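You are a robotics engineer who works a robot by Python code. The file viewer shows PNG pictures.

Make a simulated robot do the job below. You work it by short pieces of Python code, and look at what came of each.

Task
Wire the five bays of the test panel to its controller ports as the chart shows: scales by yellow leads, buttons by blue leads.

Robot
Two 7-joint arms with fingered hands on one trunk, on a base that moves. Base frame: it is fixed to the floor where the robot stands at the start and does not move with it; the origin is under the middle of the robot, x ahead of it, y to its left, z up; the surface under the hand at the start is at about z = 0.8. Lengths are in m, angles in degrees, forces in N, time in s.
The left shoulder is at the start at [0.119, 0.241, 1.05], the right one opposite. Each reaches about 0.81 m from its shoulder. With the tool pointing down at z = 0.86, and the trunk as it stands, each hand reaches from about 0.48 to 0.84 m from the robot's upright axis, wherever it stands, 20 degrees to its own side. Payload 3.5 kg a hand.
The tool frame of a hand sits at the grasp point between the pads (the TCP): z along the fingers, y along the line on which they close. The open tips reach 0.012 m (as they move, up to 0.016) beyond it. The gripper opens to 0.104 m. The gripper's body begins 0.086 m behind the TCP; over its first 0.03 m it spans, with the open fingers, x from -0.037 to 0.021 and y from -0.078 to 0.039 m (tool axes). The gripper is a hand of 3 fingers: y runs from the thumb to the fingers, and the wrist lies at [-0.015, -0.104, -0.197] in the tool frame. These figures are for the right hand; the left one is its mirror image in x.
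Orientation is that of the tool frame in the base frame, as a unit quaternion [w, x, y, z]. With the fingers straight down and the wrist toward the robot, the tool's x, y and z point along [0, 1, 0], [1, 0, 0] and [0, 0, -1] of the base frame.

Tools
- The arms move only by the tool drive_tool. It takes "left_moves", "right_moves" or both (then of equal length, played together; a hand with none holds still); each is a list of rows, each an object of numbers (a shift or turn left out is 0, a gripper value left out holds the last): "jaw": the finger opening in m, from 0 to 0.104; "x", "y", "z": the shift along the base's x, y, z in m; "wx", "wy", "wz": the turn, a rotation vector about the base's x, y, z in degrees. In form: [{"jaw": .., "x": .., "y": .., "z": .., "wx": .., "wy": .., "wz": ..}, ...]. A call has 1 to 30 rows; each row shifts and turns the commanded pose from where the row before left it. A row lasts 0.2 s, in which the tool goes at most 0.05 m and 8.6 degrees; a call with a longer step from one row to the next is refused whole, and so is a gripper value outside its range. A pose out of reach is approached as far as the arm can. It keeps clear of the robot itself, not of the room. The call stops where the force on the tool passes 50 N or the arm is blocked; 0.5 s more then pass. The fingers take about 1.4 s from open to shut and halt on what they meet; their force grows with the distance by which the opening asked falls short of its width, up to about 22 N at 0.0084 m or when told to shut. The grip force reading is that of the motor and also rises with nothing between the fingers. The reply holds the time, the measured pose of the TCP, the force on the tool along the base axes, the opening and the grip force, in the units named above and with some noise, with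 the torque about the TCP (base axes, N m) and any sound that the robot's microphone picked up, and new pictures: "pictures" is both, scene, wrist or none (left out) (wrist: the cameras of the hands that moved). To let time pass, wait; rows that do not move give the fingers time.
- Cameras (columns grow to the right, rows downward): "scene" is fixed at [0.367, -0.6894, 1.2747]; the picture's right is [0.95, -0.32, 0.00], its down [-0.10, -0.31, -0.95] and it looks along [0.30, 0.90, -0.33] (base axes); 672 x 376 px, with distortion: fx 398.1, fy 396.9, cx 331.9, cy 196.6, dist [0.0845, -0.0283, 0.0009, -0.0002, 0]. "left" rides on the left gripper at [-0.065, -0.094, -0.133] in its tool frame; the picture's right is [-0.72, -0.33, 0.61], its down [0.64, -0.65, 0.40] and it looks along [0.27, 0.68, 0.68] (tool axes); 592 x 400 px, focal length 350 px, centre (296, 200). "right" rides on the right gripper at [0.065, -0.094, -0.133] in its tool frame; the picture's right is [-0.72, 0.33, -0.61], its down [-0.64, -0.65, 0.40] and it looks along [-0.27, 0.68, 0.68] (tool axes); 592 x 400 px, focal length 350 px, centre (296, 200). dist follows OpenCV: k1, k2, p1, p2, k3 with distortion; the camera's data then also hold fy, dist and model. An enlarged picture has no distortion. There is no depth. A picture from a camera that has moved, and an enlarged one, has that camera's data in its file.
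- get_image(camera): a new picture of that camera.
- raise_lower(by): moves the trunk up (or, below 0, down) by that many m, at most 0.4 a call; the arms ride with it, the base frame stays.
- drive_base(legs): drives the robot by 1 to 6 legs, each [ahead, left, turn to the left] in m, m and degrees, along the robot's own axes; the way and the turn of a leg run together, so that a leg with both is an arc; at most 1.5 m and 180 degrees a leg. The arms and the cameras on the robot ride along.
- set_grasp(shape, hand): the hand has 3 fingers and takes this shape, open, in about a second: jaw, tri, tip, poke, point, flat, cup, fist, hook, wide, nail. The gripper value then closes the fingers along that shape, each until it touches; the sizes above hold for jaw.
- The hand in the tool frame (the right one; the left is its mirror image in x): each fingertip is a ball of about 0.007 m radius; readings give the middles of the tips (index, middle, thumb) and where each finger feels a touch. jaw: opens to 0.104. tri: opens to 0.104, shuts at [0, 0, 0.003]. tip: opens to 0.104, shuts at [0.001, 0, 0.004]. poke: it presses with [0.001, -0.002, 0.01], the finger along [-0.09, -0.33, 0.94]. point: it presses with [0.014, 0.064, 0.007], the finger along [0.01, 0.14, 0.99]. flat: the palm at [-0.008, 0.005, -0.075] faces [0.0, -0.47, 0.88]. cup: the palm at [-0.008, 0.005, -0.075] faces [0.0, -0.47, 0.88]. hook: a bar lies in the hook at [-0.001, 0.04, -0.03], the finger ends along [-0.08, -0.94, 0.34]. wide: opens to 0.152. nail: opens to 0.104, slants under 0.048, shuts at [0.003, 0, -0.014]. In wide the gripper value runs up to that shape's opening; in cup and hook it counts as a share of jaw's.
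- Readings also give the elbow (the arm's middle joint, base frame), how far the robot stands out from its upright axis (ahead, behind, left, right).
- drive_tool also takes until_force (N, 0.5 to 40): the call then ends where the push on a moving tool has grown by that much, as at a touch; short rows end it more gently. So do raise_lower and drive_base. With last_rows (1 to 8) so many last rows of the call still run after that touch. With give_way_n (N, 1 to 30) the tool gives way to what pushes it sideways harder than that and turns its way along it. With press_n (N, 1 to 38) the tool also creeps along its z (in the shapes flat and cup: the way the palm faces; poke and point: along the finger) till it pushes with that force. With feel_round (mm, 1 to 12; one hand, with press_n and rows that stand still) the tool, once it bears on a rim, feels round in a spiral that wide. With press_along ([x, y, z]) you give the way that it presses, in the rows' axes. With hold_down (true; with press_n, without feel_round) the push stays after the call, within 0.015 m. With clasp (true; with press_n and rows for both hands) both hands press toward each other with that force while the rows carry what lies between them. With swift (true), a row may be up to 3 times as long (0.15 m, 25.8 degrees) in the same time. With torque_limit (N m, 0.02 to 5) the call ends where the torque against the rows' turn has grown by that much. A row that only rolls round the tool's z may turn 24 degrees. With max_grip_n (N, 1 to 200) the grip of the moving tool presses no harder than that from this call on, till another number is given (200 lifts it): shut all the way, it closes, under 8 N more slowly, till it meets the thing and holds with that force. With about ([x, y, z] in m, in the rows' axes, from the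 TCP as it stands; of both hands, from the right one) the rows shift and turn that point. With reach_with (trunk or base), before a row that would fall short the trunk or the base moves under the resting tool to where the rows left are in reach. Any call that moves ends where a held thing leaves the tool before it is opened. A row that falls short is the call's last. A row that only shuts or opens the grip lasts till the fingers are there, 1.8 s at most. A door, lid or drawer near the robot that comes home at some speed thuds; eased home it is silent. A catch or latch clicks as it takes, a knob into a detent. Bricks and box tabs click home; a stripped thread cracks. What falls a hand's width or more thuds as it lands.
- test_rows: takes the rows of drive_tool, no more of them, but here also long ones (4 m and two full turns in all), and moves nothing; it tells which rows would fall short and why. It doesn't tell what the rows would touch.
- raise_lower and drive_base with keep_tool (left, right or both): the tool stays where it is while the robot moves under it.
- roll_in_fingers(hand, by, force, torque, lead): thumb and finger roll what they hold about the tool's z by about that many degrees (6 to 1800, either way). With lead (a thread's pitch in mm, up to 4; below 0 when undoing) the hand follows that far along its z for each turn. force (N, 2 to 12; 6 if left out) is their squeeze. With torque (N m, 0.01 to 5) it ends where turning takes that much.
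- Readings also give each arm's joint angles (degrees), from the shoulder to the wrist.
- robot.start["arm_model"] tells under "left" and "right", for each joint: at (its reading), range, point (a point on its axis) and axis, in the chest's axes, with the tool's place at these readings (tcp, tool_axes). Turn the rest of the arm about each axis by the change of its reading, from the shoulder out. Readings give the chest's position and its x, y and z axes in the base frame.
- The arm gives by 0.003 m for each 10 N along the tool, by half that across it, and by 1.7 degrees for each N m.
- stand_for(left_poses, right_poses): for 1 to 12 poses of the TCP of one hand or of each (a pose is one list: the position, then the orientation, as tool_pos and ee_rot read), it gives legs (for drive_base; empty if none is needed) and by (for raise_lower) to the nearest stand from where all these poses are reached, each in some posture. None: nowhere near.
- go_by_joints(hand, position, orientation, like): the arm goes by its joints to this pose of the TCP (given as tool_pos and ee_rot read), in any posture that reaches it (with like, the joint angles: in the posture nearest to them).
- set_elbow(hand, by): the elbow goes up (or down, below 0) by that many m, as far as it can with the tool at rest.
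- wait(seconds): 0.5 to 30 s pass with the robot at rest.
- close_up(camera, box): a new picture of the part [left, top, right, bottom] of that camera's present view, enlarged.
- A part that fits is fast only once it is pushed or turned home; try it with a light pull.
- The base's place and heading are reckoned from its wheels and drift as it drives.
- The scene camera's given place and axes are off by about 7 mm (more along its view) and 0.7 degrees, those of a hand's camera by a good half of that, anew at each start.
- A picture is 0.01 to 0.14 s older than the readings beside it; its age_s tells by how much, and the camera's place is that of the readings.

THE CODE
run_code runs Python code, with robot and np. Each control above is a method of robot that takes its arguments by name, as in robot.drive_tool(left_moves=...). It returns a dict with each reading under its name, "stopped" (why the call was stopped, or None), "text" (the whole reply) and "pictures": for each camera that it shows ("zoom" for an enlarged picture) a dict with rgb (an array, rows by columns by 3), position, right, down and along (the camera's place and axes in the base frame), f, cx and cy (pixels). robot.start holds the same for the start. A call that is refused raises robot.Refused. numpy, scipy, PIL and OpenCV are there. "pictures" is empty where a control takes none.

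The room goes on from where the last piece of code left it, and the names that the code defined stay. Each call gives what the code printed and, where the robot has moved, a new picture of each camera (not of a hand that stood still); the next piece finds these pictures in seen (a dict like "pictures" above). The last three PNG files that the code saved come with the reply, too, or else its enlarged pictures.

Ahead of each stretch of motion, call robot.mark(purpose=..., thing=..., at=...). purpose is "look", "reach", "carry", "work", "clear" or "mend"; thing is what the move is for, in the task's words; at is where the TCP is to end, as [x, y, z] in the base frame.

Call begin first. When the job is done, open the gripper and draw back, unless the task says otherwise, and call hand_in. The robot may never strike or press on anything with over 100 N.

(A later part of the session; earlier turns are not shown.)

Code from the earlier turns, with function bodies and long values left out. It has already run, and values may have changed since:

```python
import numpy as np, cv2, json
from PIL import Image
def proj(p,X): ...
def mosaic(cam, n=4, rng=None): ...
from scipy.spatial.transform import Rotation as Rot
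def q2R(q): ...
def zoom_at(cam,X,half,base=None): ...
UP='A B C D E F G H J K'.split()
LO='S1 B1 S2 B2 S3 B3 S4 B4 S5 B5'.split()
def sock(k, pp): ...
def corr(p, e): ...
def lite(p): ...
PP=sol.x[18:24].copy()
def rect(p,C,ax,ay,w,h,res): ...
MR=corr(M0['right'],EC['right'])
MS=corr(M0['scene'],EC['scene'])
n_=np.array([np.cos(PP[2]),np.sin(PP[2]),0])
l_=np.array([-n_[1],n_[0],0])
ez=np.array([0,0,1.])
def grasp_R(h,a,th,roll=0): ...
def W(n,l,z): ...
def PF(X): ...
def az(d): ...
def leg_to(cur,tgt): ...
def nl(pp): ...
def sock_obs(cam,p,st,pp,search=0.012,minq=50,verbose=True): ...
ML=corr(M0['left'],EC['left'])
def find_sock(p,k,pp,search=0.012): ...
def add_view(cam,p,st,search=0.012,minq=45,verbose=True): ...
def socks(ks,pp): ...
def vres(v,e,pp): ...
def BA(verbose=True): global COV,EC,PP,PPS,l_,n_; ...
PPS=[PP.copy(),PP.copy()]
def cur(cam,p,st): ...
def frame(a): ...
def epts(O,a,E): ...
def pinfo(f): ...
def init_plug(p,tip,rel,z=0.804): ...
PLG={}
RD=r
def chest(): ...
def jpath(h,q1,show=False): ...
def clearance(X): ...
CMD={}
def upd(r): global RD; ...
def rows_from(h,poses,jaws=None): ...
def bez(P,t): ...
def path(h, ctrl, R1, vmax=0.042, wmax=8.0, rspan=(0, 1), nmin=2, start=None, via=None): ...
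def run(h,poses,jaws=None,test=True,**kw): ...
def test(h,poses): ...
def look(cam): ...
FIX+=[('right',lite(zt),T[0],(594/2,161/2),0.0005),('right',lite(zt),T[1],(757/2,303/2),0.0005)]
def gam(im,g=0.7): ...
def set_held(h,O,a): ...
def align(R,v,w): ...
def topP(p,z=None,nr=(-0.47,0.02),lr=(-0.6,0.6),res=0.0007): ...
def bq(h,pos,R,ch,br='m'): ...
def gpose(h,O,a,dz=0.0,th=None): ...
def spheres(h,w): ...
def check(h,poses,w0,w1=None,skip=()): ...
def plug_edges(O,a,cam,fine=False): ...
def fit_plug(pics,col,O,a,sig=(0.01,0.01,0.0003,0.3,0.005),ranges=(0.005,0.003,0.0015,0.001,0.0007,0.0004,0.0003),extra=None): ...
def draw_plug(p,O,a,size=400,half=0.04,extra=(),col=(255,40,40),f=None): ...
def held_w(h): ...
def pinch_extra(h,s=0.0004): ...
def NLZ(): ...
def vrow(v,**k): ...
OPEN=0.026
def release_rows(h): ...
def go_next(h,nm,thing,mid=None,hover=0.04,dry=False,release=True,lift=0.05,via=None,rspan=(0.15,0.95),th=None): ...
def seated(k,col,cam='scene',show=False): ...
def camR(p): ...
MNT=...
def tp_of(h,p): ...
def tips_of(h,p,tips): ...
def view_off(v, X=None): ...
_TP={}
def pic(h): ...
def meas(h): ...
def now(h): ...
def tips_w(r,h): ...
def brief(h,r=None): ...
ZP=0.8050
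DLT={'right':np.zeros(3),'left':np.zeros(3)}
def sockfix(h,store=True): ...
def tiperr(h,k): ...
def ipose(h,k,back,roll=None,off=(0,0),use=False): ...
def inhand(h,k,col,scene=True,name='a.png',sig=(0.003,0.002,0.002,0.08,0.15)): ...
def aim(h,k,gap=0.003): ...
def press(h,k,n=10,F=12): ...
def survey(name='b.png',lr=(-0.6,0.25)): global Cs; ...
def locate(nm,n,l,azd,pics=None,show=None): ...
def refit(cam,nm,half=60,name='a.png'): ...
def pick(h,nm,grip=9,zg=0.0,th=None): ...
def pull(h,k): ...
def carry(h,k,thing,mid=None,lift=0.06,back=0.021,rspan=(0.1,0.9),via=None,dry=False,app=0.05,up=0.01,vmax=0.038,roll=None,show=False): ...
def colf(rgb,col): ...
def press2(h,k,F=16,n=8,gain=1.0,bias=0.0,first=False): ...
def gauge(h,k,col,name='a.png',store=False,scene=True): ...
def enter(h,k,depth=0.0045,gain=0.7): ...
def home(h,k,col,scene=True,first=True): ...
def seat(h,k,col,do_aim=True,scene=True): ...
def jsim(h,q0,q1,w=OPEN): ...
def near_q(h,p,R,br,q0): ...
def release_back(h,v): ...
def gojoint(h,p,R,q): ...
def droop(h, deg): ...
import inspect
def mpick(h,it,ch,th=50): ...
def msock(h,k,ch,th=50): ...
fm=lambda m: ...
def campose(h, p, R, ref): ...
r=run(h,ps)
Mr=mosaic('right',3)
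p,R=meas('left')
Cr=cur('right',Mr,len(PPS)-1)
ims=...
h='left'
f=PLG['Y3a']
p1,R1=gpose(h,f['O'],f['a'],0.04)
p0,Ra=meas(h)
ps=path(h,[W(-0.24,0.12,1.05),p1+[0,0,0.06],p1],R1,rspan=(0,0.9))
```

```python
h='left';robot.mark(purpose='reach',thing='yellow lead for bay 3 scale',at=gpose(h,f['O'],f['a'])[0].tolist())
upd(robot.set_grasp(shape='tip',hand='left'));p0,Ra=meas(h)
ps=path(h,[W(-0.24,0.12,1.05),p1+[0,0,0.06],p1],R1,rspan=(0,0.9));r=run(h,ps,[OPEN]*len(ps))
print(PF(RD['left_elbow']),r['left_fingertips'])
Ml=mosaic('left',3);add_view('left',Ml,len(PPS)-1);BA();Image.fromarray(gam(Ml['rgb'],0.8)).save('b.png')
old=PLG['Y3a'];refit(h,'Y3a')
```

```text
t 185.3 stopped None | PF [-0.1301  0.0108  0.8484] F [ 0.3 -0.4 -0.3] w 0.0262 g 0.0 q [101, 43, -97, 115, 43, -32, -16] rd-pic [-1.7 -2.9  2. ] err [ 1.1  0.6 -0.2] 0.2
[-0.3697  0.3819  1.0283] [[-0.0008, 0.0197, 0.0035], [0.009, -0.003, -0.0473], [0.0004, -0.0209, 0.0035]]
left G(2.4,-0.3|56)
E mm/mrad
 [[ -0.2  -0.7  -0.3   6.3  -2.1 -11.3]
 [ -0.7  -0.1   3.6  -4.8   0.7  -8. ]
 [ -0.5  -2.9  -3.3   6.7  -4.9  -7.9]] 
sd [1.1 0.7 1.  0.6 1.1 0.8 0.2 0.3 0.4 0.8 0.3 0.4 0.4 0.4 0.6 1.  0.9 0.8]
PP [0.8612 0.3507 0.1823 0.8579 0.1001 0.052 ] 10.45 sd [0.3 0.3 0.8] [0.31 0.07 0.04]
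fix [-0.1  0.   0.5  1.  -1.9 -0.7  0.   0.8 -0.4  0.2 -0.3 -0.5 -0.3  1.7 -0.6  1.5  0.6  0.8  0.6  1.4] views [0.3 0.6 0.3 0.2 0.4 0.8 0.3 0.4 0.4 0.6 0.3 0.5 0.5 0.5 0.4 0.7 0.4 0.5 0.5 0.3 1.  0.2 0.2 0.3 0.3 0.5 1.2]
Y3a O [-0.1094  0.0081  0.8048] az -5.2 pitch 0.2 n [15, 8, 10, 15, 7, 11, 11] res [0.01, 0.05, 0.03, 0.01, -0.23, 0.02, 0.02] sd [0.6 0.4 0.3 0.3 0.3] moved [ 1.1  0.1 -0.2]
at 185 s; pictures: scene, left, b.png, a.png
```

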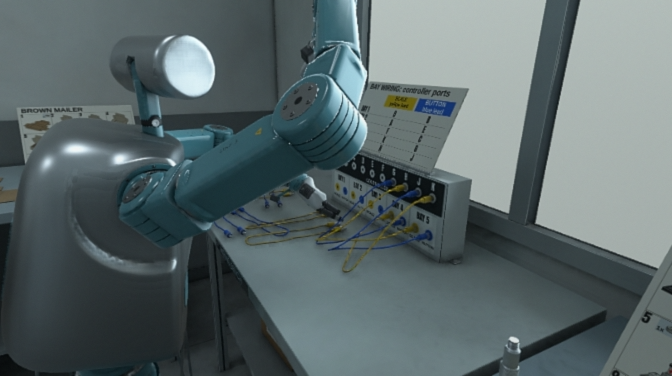

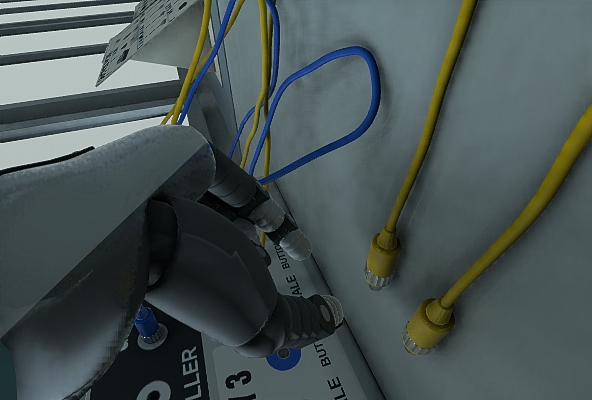

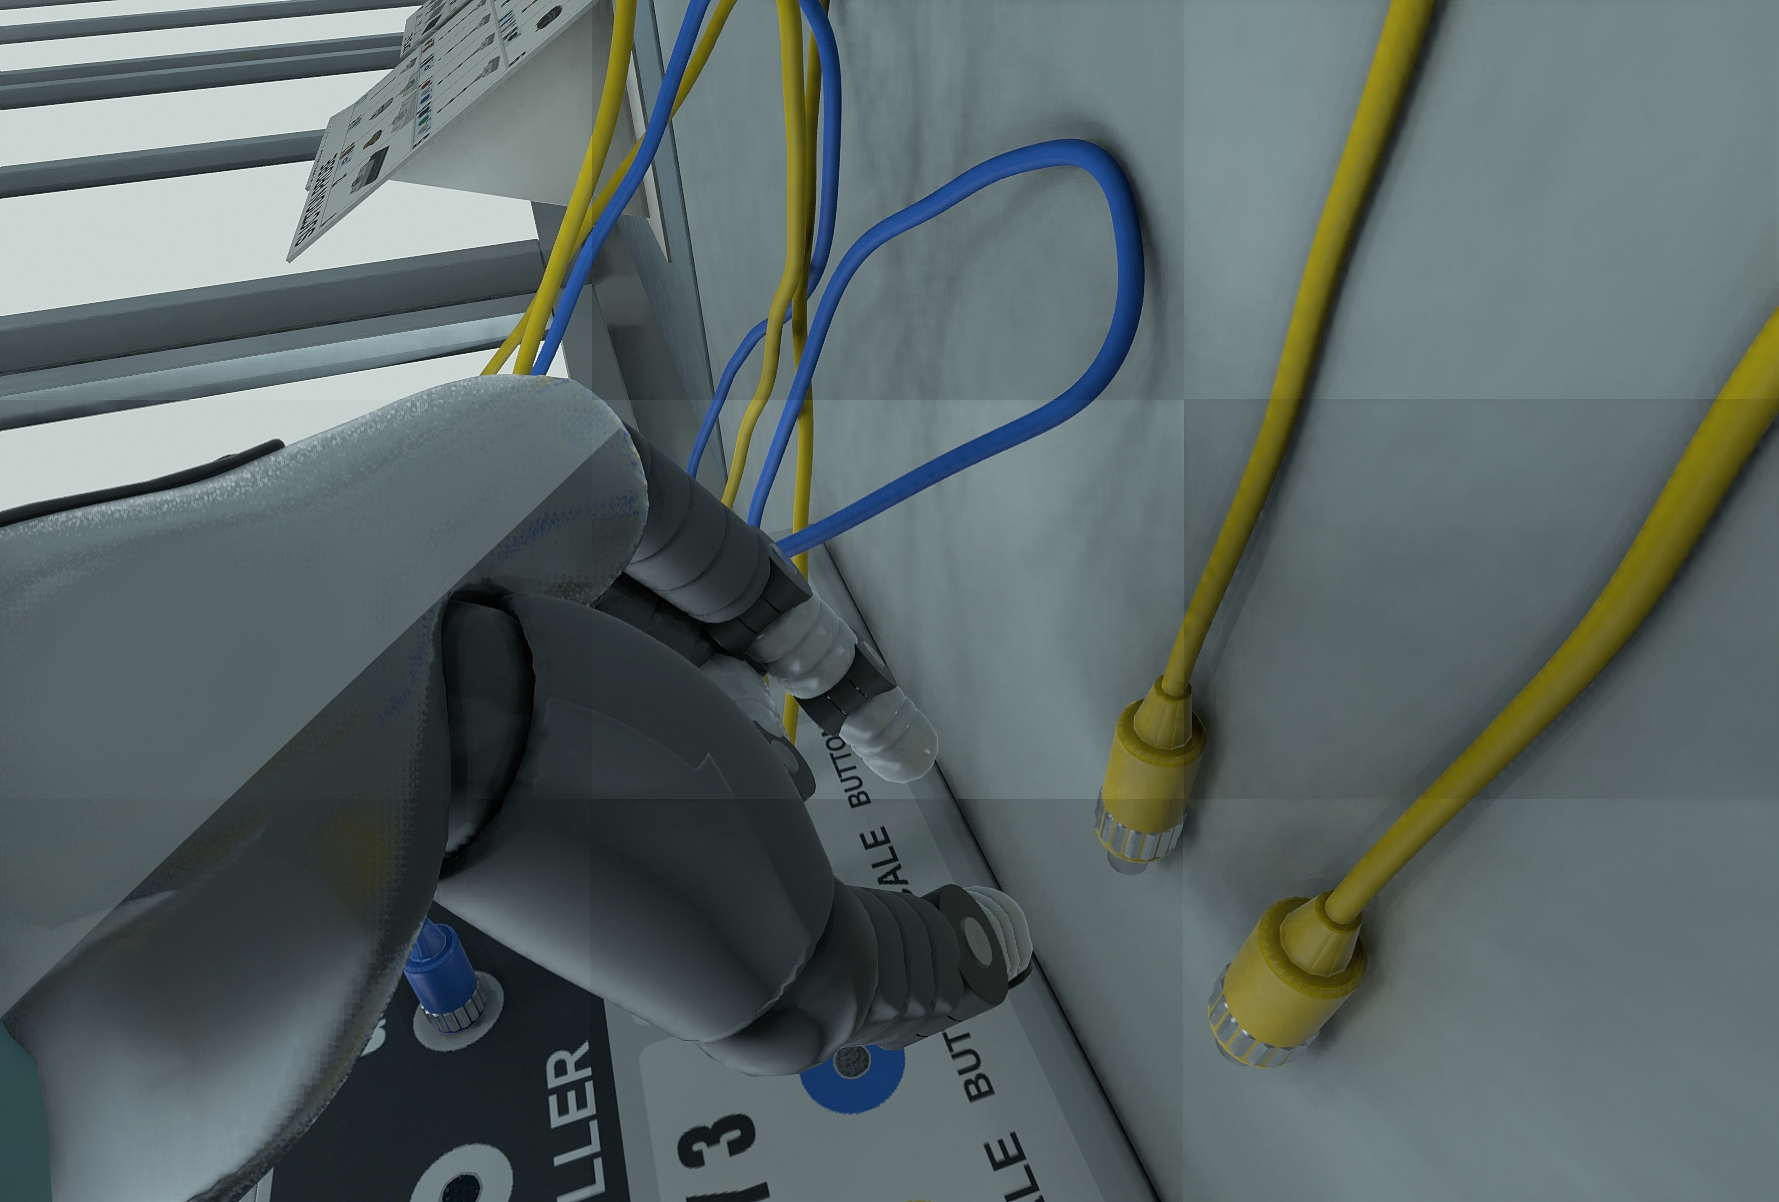

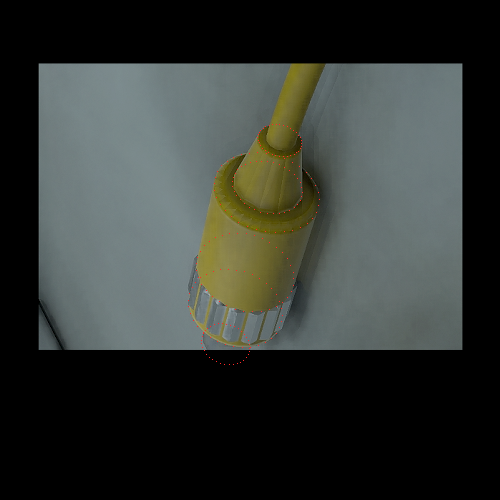

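```python
print(MNT)
T=tips_w(RD,'left');print(PF(T));ims=[]
for cam,half in[('left',70),('right',35),('scene',22)]:
    z=cur(cam,zoom_at(cam,(T[0]+T[2])/2,half,look(cam)[0] if cam!='scene' else None),0 if cam=='scene' else len(PPS)-1)
    im=gam(z['rgb'],0.7).copy()
    for X in T[[0,2]]:
        u,v=proj(z,X);rr=0.007*z['f']/np.linalg.norm(X-z['position']);cv2.circle(im,(int(u*16),int(v*16)),int(rr*16),(255,0,0),1,cv2.LINE_AA,4)
    ims.append(cv2.resize(im,(600,int(600*im.shape[0]/im.shape[1]))))
H=max(i.shape[0] for i in ims);Image.fromarray(np.hstack([np.pad(i,((0,H-i.shape[0]),(0,0),(0,0))) for i in ims])).save('a.png')
print([(c,np.round(uv),s) for c,p,X,uv,s in FIX])
```

```text
{'right': (array([ 0.065, -0.094, -0.133]), array([[-0.7186, -0.6415, -0.2685],
       [ 0.327 , -0.6524,  0.6837],
       [-0.6137,  0.4036,  0.6786]])), 'left': (array([-0.065, -0.094, -0.133]), array([[-0.7186,  0.6415,  0.2685],
       [-0.327 , -0.6524,  0.6837],
       [ 0.6137,  0.4036,  0.6786]]))}
[[-0.1301 -0.0092  0.8455]
 [-0.1603  0.0165  0.8857]
 [-0.1254  0.0311  0.8465]]
[('scene', array([ 74., 279.]), 0.001), ('scene', array([498., 288.]), 0.001), ('scene', array([158., 252.]), 0.001), ('scene', array([448., 252.]), 0.001), ('right', array([238, 137]), 0.0007), ('right', array([349, 246]), 0.0007), ('left', array([372, 190]), 0.0007), ('left', array([263, 292]), 0.0007), ('right', array([297.,  80.]), 0.0005), ('right', array([378., 152.]), 0.0005)]
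at 185 s; pictures: a.png
```

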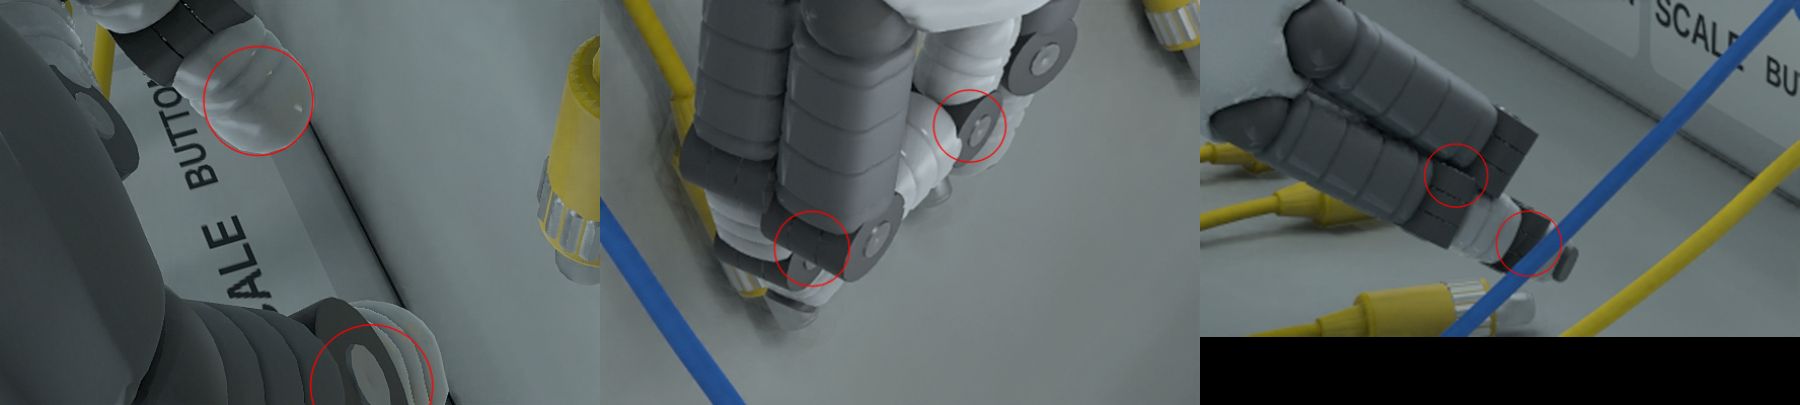

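```python
def pick(h,nm,grip=9,zg=0.0,th=None,ctrl=None,op=None,jaws=None):
    op=op or OPEN
    f=PLG[nm];p,R=gpose(h,f['O'],f['a'],zg+np.clip((f['O']-0.018*f['a'])[2]-ZP,-0.0015,0.004),th)
    ps=path(h,(list(ctrl) if ctrl is not None else [p+[0,0,0.02]])+[p],R,vmax=0.018,rspan=(0,0.6));r=run(h,ps,[op if abs(RD[h+'_grip_width']-op)>0.0035 else None]+[None]*(len(ps)-1))
    if r['stopped']: return
    d=p-meas(h)[0];rows=[];print('short of aim',(d@NLZ()*1e3).round(1))
    if (d[2]<-0.0009 and r[h+'_force'][2]<2.5) or np.linalg.norm(d[:2])>0.003: rows.append(vrow([0.4*d[0],0.4*d[1],min(0,0.8*d[2])]))
    r=upd(robot.drive_tool(**{h+'_moves':rows+[dict(jaw=0.0),dict(),dict()]},max_grip_n=grip));CMD.pop(h,None);brief(h);print(r[h+'_fingertips'])
    T=tips_w(RD,h);M=(T[0]+T[2])/2;u,v=frame(f['a']);O=f['O']+u*((M-f['O'])@u)
    set_held(h,O,f['a']);z=cur(h,zoom_at(h,O-0.026*f['a'],55,pic(h)),len(PPS)-1)
    g=fit_plug([z],nm[0],O,f['a'],sig=(0.002,0.001,0.0015,0.05,0.05),ranges=(0.003,0.0015,0.001,0.0007,0.0004),extra=pinch_extra(h,0.0006));set_held(h,g['O'],g['a'])
    d=M-g['O'];print(pinfo(g),'\n pinch s %.1f over %.1f side %.1f'%(d@g['a']*1e3,d@frame(g['a'])[1]*1e3,d@frame(g['a'])[0]*1e3))
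    Image.fromarray(draw_plug(z,g['O'],g['a'],500,0.032,f=g)).save('a.png')
pick('left','Y3a')
```

```text
t 186.4 stopped None | PF [-0.1296  0.0091  0.8095] F [ 1.2 -0.3  0.7] w 0.0262 g 0.0 q [94, 43, -96, 112, 35, -30, -14] rd-pic [-2.  -0.6  1. ] err [ 0.7 -0.9  1.2] 0.4
   > left_touch: [-, -, [-0.0035, -0.0243, 0.0125]]
short of aim [-0.7  0.9 -1.2]
t 187.7 stopped None | PF [-0.1294  0.0071  0.8099] F [ 0.6 -0.5  3.2] w 0.0091 g 8.7 q [94, 42, -95, 113, 35, -30, -14] rd-pic [-0.6 -1.2 -0.5] 
   > left_touch: [[-0.0029, 0.0099, 0.0086], -, [-0.0002, -0.0098, 0.0045]]
[[-0.0016, 0.0104, 0.0043], [0.009, -0.003, -0.0473], [-0.0005, -0.0148, 0.0027]]
O [-0.1116  0.0068  0.8059] az -5.5 pitch -0.0 n [13, 9, 0, 12, 10, 9, 10] res [0.06, 0.13, None, 0.09, -0.02, 0.18, -0.03] sd [0.6 0.4 0.1 0.6 0.3] 
 pinch s -15.8 over 0.9 side -0.8
at 188 s; pictures: scene, left, a.png
```

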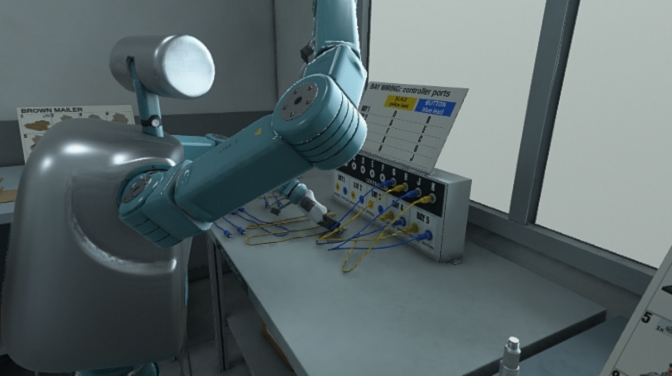

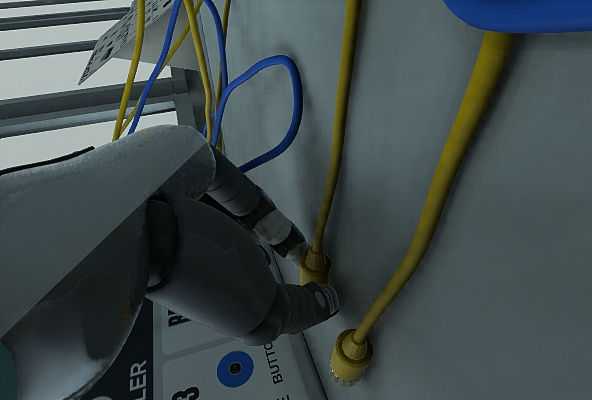

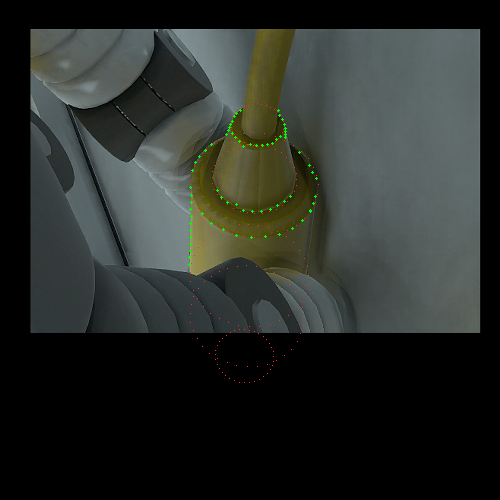

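```python
h='left';droop(h,2.5)
r=carry(h,'S3','yellow lead to bay 3 scale',lift=0.045,app=0.04,up=0.008,show=True)
_TP.clear();gauge(h,'S3','Y',store=True);print(PF(RD['left_elbow']))
```

```text
5 min clear panel/table/body-table/plugs [29. 42. 71. 52.] every row is in reach
[[-0.127  0.008  0.825]
 [-0.109  0.013  0.85 ]
 [-0.079  0.02   0.862]
 [-0.051  0.024  0.864]
 [-0.039  0.025  0.862]]
t 189.3 stopped None | PF [-0.0396  0.0281  0.8605] F [-0.3  0.9  0.2] w 0.0096 g 4.1 q [108, 35, -102, 93, 64, -25, -30] rd-pic [-0.7 -2.6  0.8] err [-0.9  3.5 -1.4] 0.5
   > left_touch: [[-0.0006, 0.0056, 0.0036], -, [-0.0008, -0.0096, 0.0031]]
[[-0.0016, 0.0104, 0.0043], [0.0089, -0.0028, -0.0553], [-0.0005, -0.0148, 0.0027]]
sockets ['E'] true-reported [ 0.  -0.5 -1.1]
n [22, 10, 0, 15, 9, 10, 11] res [0.12, 0.08, None, 0.04, -0.06, 0.08, -0.02] 
  tip-socket (array([-11.3,   2.9,  -3.1]), array([ 0.7, -0.5])) pinch s -15.9 over 1.2 side -1.3
[-0.3449  0.3438  1.0568]
at 189 s; pictures: scene, left, a.png
```

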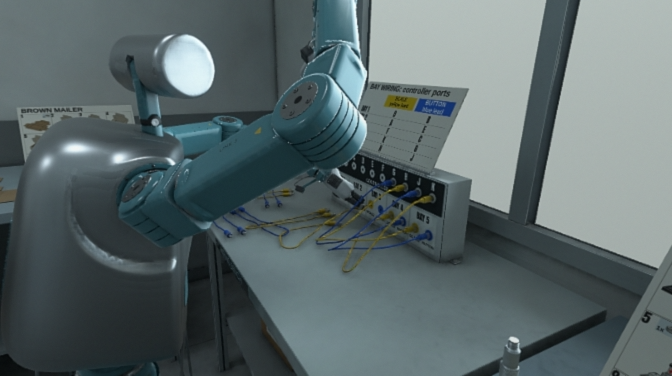

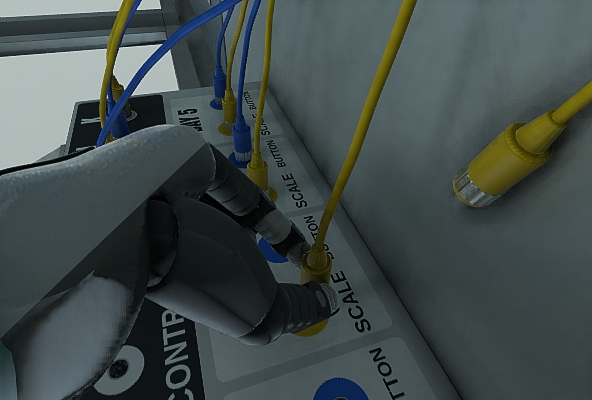

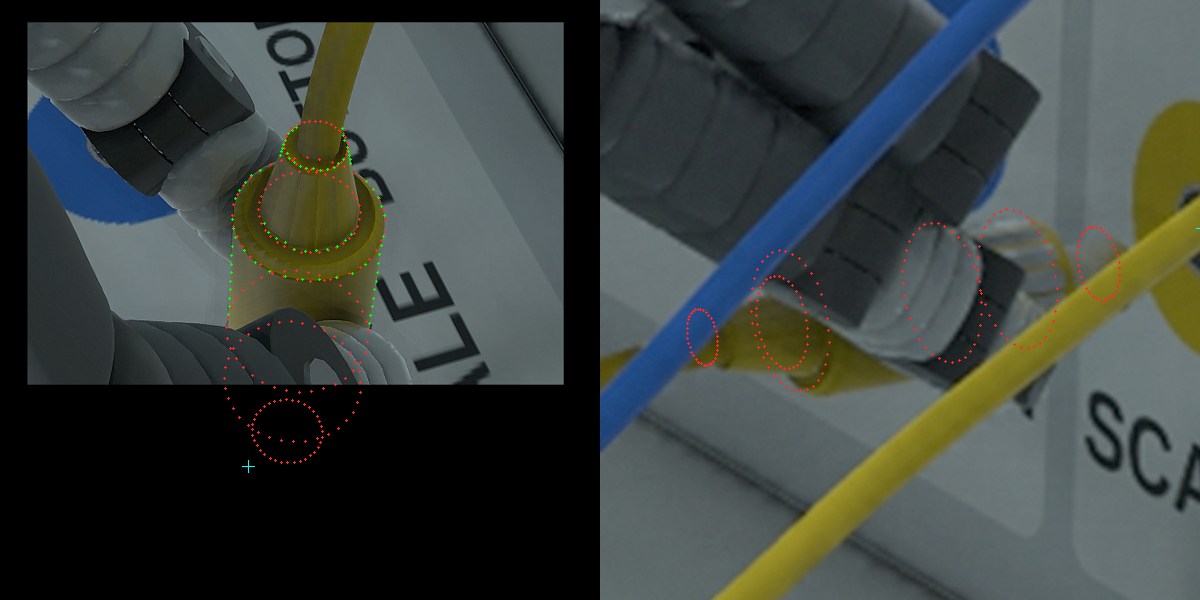

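```python
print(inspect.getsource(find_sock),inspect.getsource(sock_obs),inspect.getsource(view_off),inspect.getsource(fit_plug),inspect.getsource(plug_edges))
Ml=mosaic('left',3);Cl=cur('left',Ml,len(PPS)-1)
im=gam(Cl['rgb'],0.7).copy();t=np.linspace(0,2*np.pi,48)[:,None]
for k in ['S3','B3','B2','S4','B4','E','F','S5','B5']:
    for rr in(0.004,0.012):
        for q in proj(Cl,sock(k,PP)+rr*(l_*np.cos(t)+ez*np.sin(t))): cv2.circle(im,(int(round(q[0])),int(round(q[1]))),1,(255,0,0),-1)
Image.fromarray(im[200:,200:1400]).save('b.png')
O,a=held_w('left');z=cur('right',zoom_at('right',O-0.005*a,40,look('right')[0]),len(PPS)-1)
Image.fromarray(draw_plug(z,O+DLT['left'],a,700,0.04,[sock('S3',PP)])).save('c.png')
```

```text
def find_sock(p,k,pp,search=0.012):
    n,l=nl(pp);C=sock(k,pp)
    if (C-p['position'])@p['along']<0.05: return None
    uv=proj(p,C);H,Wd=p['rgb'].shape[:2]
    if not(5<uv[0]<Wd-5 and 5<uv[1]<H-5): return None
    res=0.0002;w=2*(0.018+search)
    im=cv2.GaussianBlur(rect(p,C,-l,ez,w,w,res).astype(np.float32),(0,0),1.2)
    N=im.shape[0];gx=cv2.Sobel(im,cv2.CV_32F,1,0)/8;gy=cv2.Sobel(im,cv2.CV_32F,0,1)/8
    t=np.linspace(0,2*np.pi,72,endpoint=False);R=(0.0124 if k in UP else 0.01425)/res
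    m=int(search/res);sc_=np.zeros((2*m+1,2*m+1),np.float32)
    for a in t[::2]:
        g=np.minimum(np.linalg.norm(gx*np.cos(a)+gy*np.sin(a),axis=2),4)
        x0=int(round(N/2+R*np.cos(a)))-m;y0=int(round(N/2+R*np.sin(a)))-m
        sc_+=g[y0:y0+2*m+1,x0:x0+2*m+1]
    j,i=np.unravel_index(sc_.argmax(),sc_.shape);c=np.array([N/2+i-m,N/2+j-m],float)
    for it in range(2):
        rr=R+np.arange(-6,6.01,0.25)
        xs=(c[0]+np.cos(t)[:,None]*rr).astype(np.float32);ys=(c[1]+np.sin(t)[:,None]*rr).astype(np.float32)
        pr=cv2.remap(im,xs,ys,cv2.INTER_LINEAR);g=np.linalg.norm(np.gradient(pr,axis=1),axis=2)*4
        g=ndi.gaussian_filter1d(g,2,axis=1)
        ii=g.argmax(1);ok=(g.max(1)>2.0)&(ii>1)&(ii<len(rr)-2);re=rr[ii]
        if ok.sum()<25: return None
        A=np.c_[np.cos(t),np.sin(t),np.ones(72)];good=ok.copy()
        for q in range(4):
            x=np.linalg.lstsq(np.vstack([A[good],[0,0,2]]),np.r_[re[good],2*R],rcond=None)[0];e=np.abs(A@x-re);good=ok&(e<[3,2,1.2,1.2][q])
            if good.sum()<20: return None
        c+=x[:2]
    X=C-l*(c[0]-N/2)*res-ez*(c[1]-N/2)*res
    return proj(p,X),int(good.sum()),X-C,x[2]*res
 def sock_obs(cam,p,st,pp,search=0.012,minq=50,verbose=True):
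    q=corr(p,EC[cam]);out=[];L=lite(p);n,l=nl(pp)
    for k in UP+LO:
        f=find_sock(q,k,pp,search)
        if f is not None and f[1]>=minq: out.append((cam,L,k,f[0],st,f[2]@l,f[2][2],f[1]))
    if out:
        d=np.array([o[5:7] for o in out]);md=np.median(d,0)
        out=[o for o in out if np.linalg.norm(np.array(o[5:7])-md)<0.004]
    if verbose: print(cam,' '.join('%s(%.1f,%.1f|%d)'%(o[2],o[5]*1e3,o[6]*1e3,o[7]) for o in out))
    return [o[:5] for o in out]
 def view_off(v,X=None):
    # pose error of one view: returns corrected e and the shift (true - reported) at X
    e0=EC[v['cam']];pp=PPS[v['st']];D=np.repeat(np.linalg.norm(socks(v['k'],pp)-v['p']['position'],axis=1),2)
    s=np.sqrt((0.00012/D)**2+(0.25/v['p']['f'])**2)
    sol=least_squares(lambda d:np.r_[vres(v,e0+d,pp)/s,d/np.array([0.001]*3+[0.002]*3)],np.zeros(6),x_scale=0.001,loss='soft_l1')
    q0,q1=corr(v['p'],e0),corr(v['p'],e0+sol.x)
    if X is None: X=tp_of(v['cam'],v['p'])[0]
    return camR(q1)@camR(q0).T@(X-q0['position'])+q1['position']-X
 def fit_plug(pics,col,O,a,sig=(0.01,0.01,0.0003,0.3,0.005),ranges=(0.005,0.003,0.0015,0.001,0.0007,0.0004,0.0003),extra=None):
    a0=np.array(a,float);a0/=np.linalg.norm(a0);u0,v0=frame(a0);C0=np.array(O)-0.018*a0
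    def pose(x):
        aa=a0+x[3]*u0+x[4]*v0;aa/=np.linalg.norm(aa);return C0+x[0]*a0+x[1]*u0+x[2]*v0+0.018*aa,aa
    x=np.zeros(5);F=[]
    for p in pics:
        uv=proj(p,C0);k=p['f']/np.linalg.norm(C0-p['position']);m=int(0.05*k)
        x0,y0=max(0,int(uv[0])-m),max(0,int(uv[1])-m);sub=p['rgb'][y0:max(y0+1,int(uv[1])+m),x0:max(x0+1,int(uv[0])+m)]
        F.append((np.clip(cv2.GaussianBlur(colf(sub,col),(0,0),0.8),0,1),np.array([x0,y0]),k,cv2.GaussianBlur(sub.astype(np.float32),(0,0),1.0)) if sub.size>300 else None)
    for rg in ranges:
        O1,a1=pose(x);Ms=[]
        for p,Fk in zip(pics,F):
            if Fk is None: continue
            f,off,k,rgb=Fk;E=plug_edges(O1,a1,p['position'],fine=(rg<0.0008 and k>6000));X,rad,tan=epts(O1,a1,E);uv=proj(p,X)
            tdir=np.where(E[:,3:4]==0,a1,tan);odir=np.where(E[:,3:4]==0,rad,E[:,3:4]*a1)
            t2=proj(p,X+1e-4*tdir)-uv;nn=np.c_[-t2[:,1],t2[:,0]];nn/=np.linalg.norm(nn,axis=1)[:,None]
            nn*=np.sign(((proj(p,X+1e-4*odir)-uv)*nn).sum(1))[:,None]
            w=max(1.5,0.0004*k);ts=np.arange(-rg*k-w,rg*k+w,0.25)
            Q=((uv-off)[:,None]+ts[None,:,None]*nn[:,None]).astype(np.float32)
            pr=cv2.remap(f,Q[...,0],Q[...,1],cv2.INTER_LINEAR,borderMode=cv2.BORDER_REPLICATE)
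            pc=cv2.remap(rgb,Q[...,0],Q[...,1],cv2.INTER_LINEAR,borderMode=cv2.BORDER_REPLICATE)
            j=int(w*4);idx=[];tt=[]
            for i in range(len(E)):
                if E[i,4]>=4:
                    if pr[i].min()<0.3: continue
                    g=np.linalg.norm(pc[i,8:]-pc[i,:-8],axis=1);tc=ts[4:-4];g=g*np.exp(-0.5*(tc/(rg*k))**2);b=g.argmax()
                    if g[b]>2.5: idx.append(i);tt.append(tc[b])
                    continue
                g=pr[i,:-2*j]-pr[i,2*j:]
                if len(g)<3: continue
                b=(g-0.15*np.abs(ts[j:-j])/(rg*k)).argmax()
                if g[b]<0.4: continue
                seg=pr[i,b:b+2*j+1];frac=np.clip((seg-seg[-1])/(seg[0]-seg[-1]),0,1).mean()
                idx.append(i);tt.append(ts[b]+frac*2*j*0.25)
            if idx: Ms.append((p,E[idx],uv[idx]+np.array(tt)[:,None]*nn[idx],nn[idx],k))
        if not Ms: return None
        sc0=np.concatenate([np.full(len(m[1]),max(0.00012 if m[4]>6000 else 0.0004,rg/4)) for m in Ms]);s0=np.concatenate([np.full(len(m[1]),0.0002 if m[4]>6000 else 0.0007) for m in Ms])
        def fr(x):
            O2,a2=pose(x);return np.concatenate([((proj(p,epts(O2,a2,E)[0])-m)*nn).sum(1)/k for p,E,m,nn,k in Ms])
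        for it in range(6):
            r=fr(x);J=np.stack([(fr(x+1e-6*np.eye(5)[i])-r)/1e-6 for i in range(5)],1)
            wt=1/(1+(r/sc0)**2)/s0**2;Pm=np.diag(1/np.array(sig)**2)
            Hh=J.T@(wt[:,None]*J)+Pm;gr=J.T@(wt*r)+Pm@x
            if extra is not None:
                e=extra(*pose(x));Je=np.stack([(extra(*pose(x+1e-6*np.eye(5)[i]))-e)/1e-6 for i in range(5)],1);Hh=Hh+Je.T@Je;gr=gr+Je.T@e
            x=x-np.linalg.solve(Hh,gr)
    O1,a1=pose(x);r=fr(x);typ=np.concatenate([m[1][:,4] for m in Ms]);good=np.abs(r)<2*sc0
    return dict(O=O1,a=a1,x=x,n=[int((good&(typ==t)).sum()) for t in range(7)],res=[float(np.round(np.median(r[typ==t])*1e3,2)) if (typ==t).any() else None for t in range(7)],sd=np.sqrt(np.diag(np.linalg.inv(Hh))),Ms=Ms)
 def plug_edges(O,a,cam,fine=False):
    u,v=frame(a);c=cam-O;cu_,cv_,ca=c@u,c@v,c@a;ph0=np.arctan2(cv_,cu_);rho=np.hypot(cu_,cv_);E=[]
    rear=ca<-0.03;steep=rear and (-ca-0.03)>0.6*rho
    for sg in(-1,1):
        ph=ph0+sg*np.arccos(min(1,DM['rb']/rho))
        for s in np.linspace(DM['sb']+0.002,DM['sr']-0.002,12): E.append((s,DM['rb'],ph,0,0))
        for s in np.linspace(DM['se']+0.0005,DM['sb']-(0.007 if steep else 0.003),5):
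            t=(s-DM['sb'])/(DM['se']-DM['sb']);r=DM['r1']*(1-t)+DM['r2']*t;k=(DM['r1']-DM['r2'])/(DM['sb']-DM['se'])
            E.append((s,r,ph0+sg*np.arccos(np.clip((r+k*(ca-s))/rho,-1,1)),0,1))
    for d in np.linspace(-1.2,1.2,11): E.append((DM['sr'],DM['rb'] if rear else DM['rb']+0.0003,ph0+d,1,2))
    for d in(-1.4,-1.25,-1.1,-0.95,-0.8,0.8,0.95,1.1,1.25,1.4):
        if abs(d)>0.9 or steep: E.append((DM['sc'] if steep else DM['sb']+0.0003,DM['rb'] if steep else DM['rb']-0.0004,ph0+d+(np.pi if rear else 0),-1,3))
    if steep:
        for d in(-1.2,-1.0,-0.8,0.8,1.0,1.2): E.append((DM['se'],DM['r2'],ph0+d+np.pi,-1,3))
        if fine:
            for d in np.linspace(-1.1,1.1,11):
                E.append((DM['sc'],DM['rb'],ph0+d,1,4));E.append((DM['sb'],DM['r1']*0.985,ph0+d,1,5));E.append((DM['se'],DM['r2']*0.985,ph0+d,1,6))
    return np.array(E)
at 189 s; pictures: b.png, c.png
```

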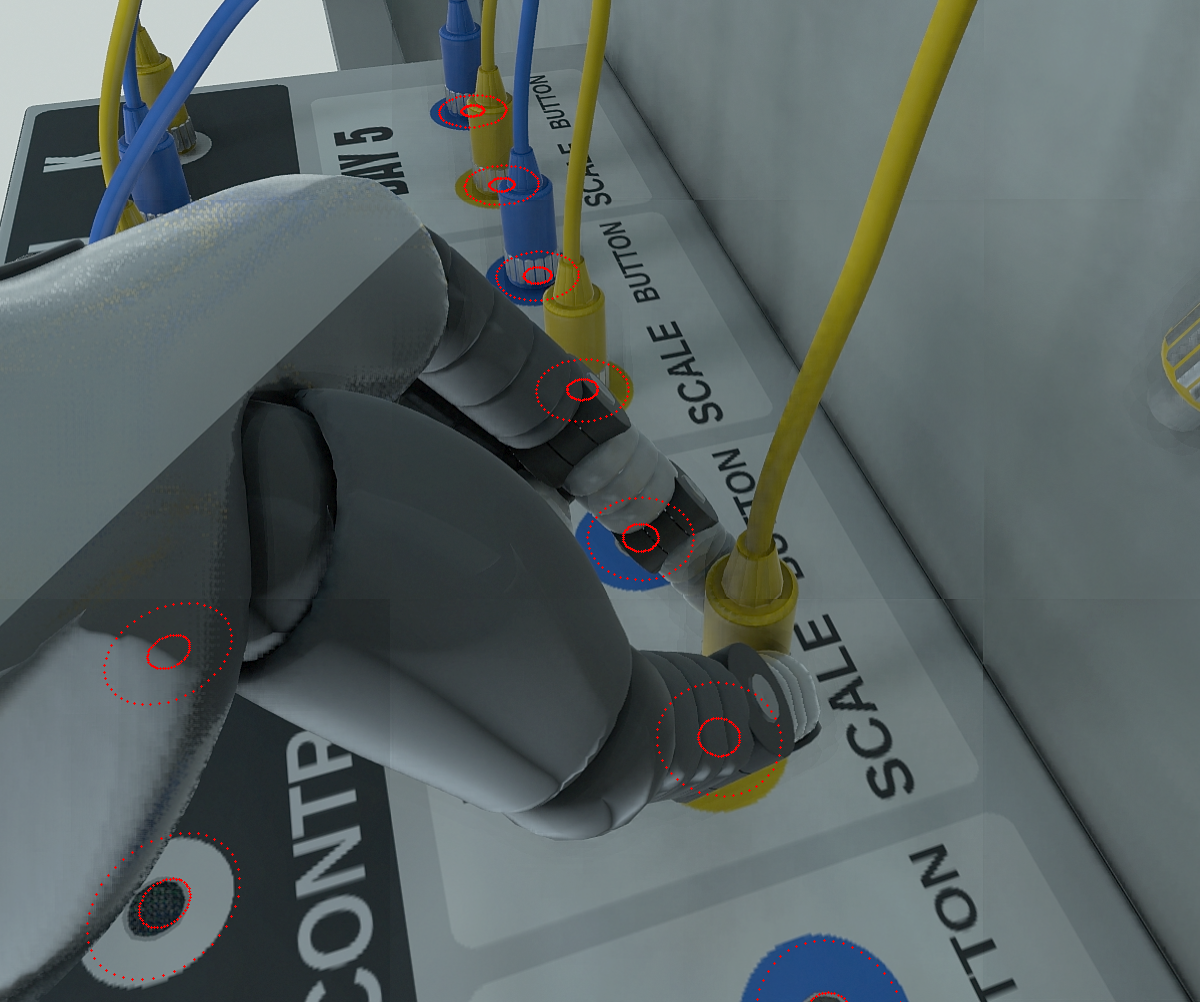

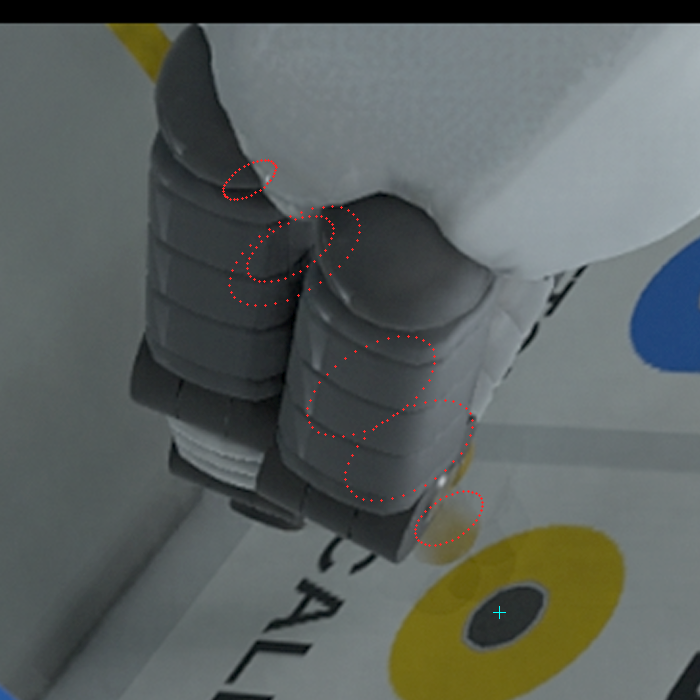

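```python
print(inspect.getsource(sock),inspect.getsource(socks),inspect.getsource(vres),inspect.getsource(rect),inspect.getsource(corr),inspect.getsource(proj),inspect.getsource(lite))
ims=[]
for cam,M_,st in[('left',ML,0),('right',MR,0),('scene',MS,0)]:
    q=cur(cam,M_,st);ims.append(rect(q,W(0,0,0.905),-l_,ez,0.58,0.22,0.0004))
Image.fromarray(gam(np.vstack(ims),0.8)).save('a.png')
```

```text
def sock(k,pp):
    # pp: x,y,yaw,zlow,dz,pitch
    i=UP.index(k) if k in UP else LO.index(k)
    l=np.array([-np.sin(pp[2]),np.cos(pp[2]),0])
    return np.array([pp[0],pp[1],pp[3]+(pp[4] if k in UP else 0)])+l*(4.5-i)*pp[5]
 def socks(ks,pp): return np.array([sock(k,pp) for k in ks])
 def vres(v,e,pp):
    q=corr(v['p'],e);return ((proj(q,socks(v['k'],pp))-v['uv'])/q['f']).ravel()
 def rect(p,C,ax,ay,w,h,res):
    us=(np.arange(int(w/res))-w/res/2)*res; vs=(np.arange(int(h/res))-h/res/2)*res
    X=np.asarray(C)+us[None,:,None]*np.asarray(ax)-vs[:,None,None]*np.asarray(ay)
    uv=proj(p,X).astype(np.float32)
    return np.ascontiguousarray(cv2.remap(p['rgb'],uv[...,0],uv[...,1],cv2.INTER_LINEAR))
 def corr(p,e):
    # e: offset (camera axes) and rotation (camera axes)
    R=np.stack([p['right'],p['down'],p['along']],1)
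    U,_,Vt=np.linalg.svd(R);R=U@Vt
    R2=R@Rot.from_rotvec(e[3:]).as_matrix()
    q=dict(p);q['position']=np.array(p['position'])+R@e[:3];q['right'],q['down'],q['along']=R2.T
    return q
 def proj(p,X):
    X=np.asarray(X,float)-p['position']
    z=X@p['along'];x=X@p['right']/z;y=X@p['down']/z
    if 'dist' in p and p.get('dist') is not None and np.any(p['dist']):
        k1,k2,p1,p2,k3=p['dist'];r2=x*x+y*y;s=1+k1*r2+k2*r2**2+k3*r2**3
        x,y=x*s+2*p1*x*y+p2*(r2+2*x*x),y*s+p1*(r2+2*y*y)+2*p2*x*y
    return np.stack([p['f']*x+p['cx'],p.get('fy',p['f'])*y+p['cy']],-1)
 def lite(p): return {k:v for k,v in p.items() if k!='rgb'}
at 189 s; pictures: a.png
```

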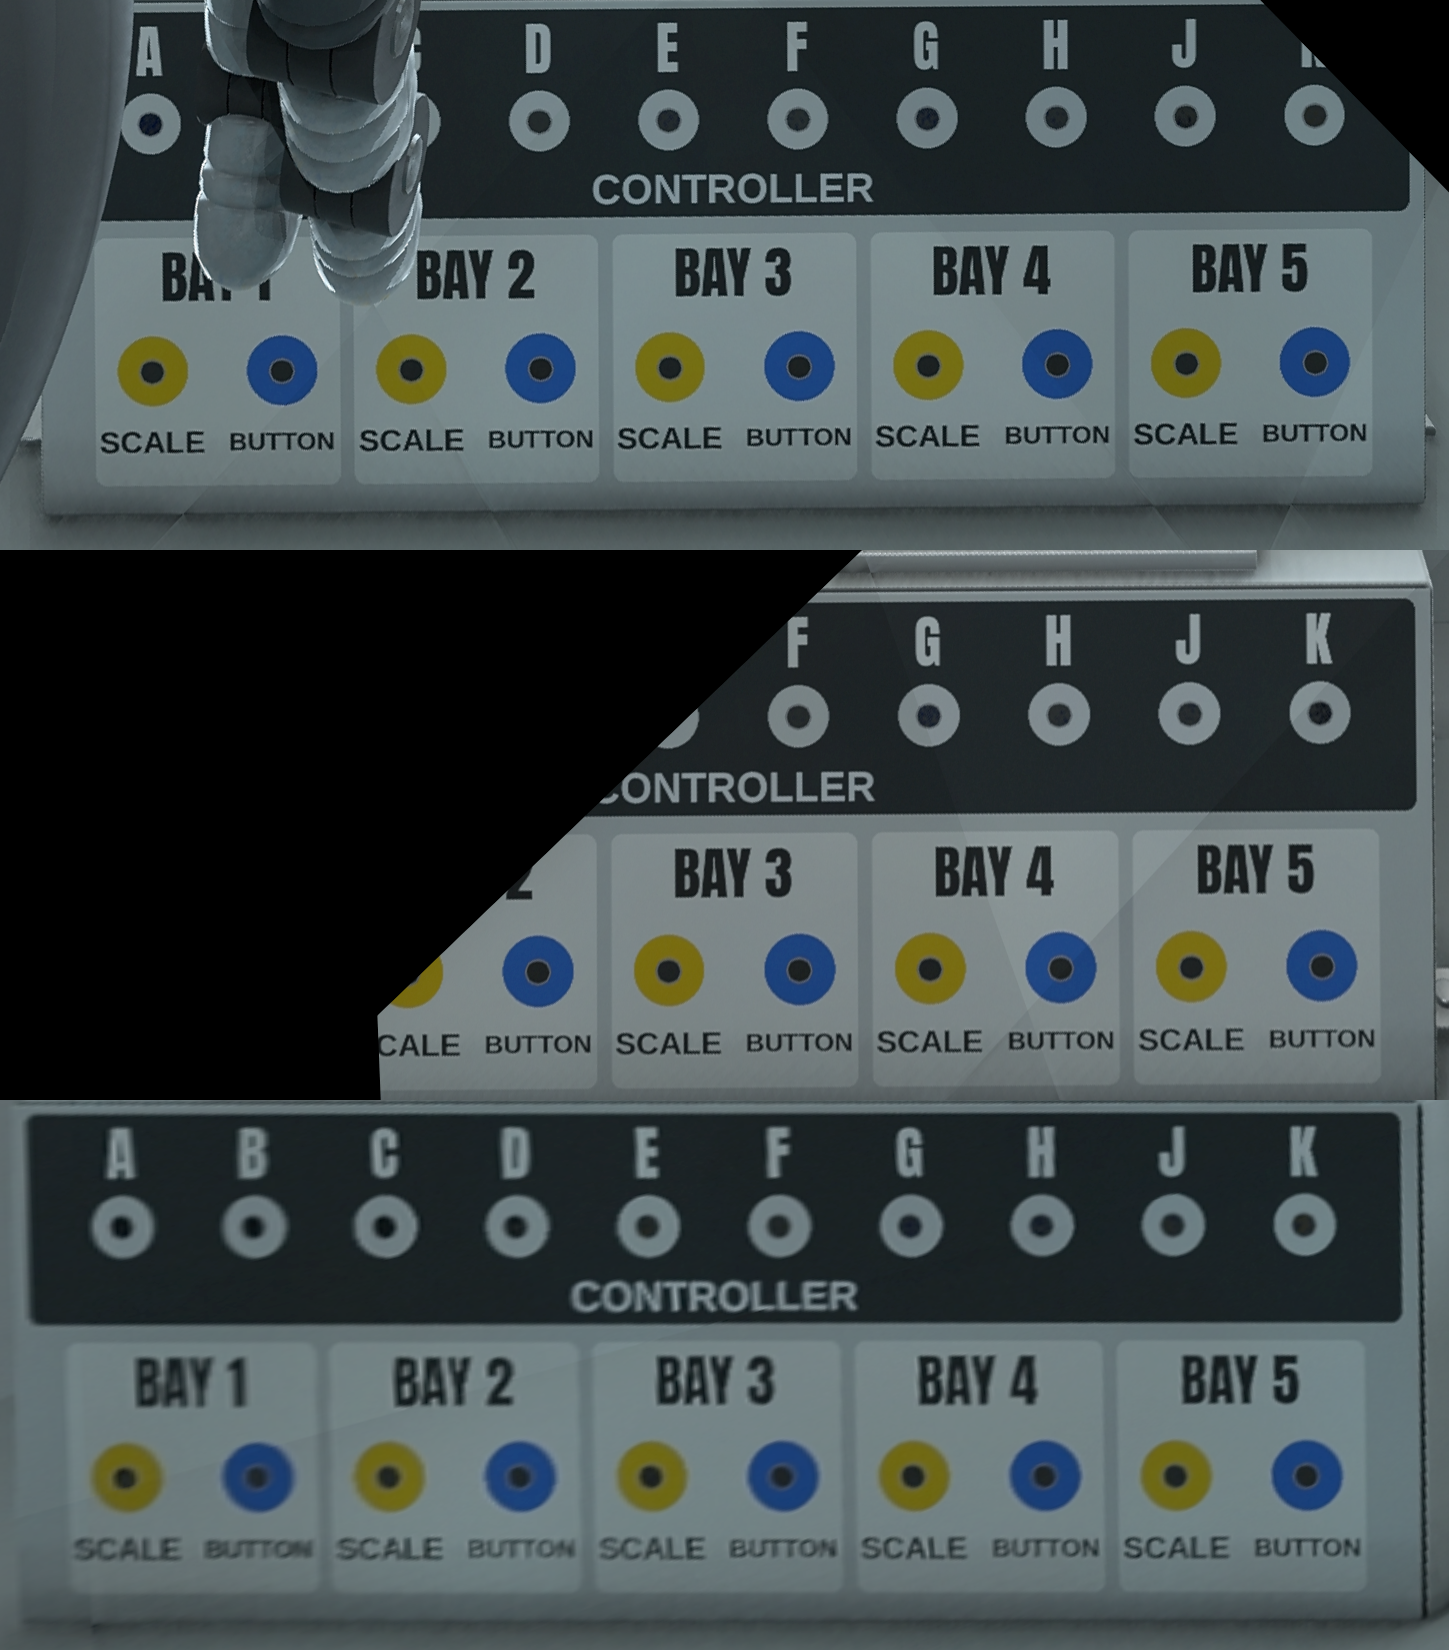

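```python
RES=0.0002;RW,RH=0.56,0.2;RC=0.047   # reference centre height above the lower row
def ortho(q,pp=None,dn=0.0):
    pp=PP if pp is None else pp;n,l=nl(pp);return rect(q,np.array([pp[0],pp[1],pp[3]+RC])+dn*n,-l,ez,RW,RH,RES)
def l2px(l,z): return np.stack([RW/RES/2-np.asarray(l)/RES,RH/RES/2-(np.asarray(z)-RC)/RES],-1)
def make_ref(q):
    src=[];dst=[]
    for k in UP+LO:
        f=find_sock(q,k,PP,0.014)
        if f is None or f[1]<58: continue
        X=sock(k,PP);l0=(X-[PP[0],PP[1],0])@l_;z0=X[2]-PP[3]
        src.append(f[0]);dst.append(l2px(l0,z0))
    Hm,_=cv2.findHomography(np.array(src),np.array(dst),0);e=cv2.perspectiveTransform(np.array(src)[None],Hm)[0]-dst
    print(len(src),'res mm',(np.abs(e).max(0)*RES*1e3).round(2))
    return cv2.warpPerspective(q['rgb'],Hm,(int(round(RW/RES)),int(round(RH/RES))),flags=cv2.INTER_CUBIC)
REFL=make_ref(cur('left',ML,0));REFS=make_ref(cur('scene',MS,0));REFR=make_ref(cur('right',MR,0))
gr=lambda im:cv2.GaussianBlur(im.astype(np.float32).mean(2),(0,0),1.5)
def match(T,I,c,hw,hh,s):
    x,y=int(round(c[0])),int(round(c[1]))
    if x-hw-s<0 or y-hh-s<0 or x+hw+s>=I.shape[1] or y+hh+s>=I.shape[0]: return None
    S_=I[y-hh-s:y+hh+s+1,x-hw-s:x+hw+s+1]
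    if S_.std()<2: return None
    m=cv2.matchTemplate(S_,T[y-hh:y+hh+1,x-hw:x+hw+1],cv2.TM_CCOEFF_NORMED);j,i=np.unravel_index(m.argmax(),m.shape)
    if not(0<i<2*s and 0<j<2*s): return None
    dx=0.5*(m[j,i-1]-m[j,i+1])/(m[j,i-1]-2*m[j,i]+m[j,i+1]);dy=0.5*(m[j-1,i]-m[j+1,i])/(m[j-1,i]-2*m[j,i]+m[j+1,i])
    return np.array([i-s+dx,j-s+dy]),float(m[j,i])
LMK=[]
for i in range(10):
    l0=(4.5-i)*PP[5]
    for dl in(0.0125,0,-0.0125): LMK.append((l0+dl,-0.0285,35,30))
    LMK.append((l0,0.1295,35,55))
for b in range(5):
    for dl in(0.016,0.001,-0.018): LMK.append(((4-2*b)*PP[5]+dl,0.0385,42,55))
for dl in np.linspace(0.047,-0.047,7): LMK.append((dl,0.0722,42,38))
A_,B_,C_=gr(REFL),gr(REFS),gr(REFR)
for nm_,Z in[('scene',B_),('right',C_)]:
    d=[(m[0]*RES*1e3) for m in[match(A_,Z,l2px(l,z),hw,hh,10) for l,z,hw,hh in LMK] if m is not None and m[1]>0.85];print(nm_,len(d),np.median(d,0).round(2),np.std(d,0).round(2))
im=REFL.copy()
for l,z,hw,hh in LMK:
    c=l2px(l,z).round().astype(int);cv2.rectangle(im,(c[0]-hw,c[1]-hh),(c[0]+hw,c[1]+hh),(255,0,0),2)
Image.fromarray(cv2.resize(gam(np.vstack([im,REFS]),0.8),None,fx=0.55,fy=0.55,interpolation=cv2.INTER_AREA)).save('a.png')
```

```text
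18 res mm [0.12 0.02]
16 res mm [0.18 0.11]
12 res mm [0.08 0.04]
scene 50 [0.02 0.03] [0.08 0.1 ]
right 42 [0.01 0.  ] [0.04 0.03]
at 189 s; pictures: a.png
```

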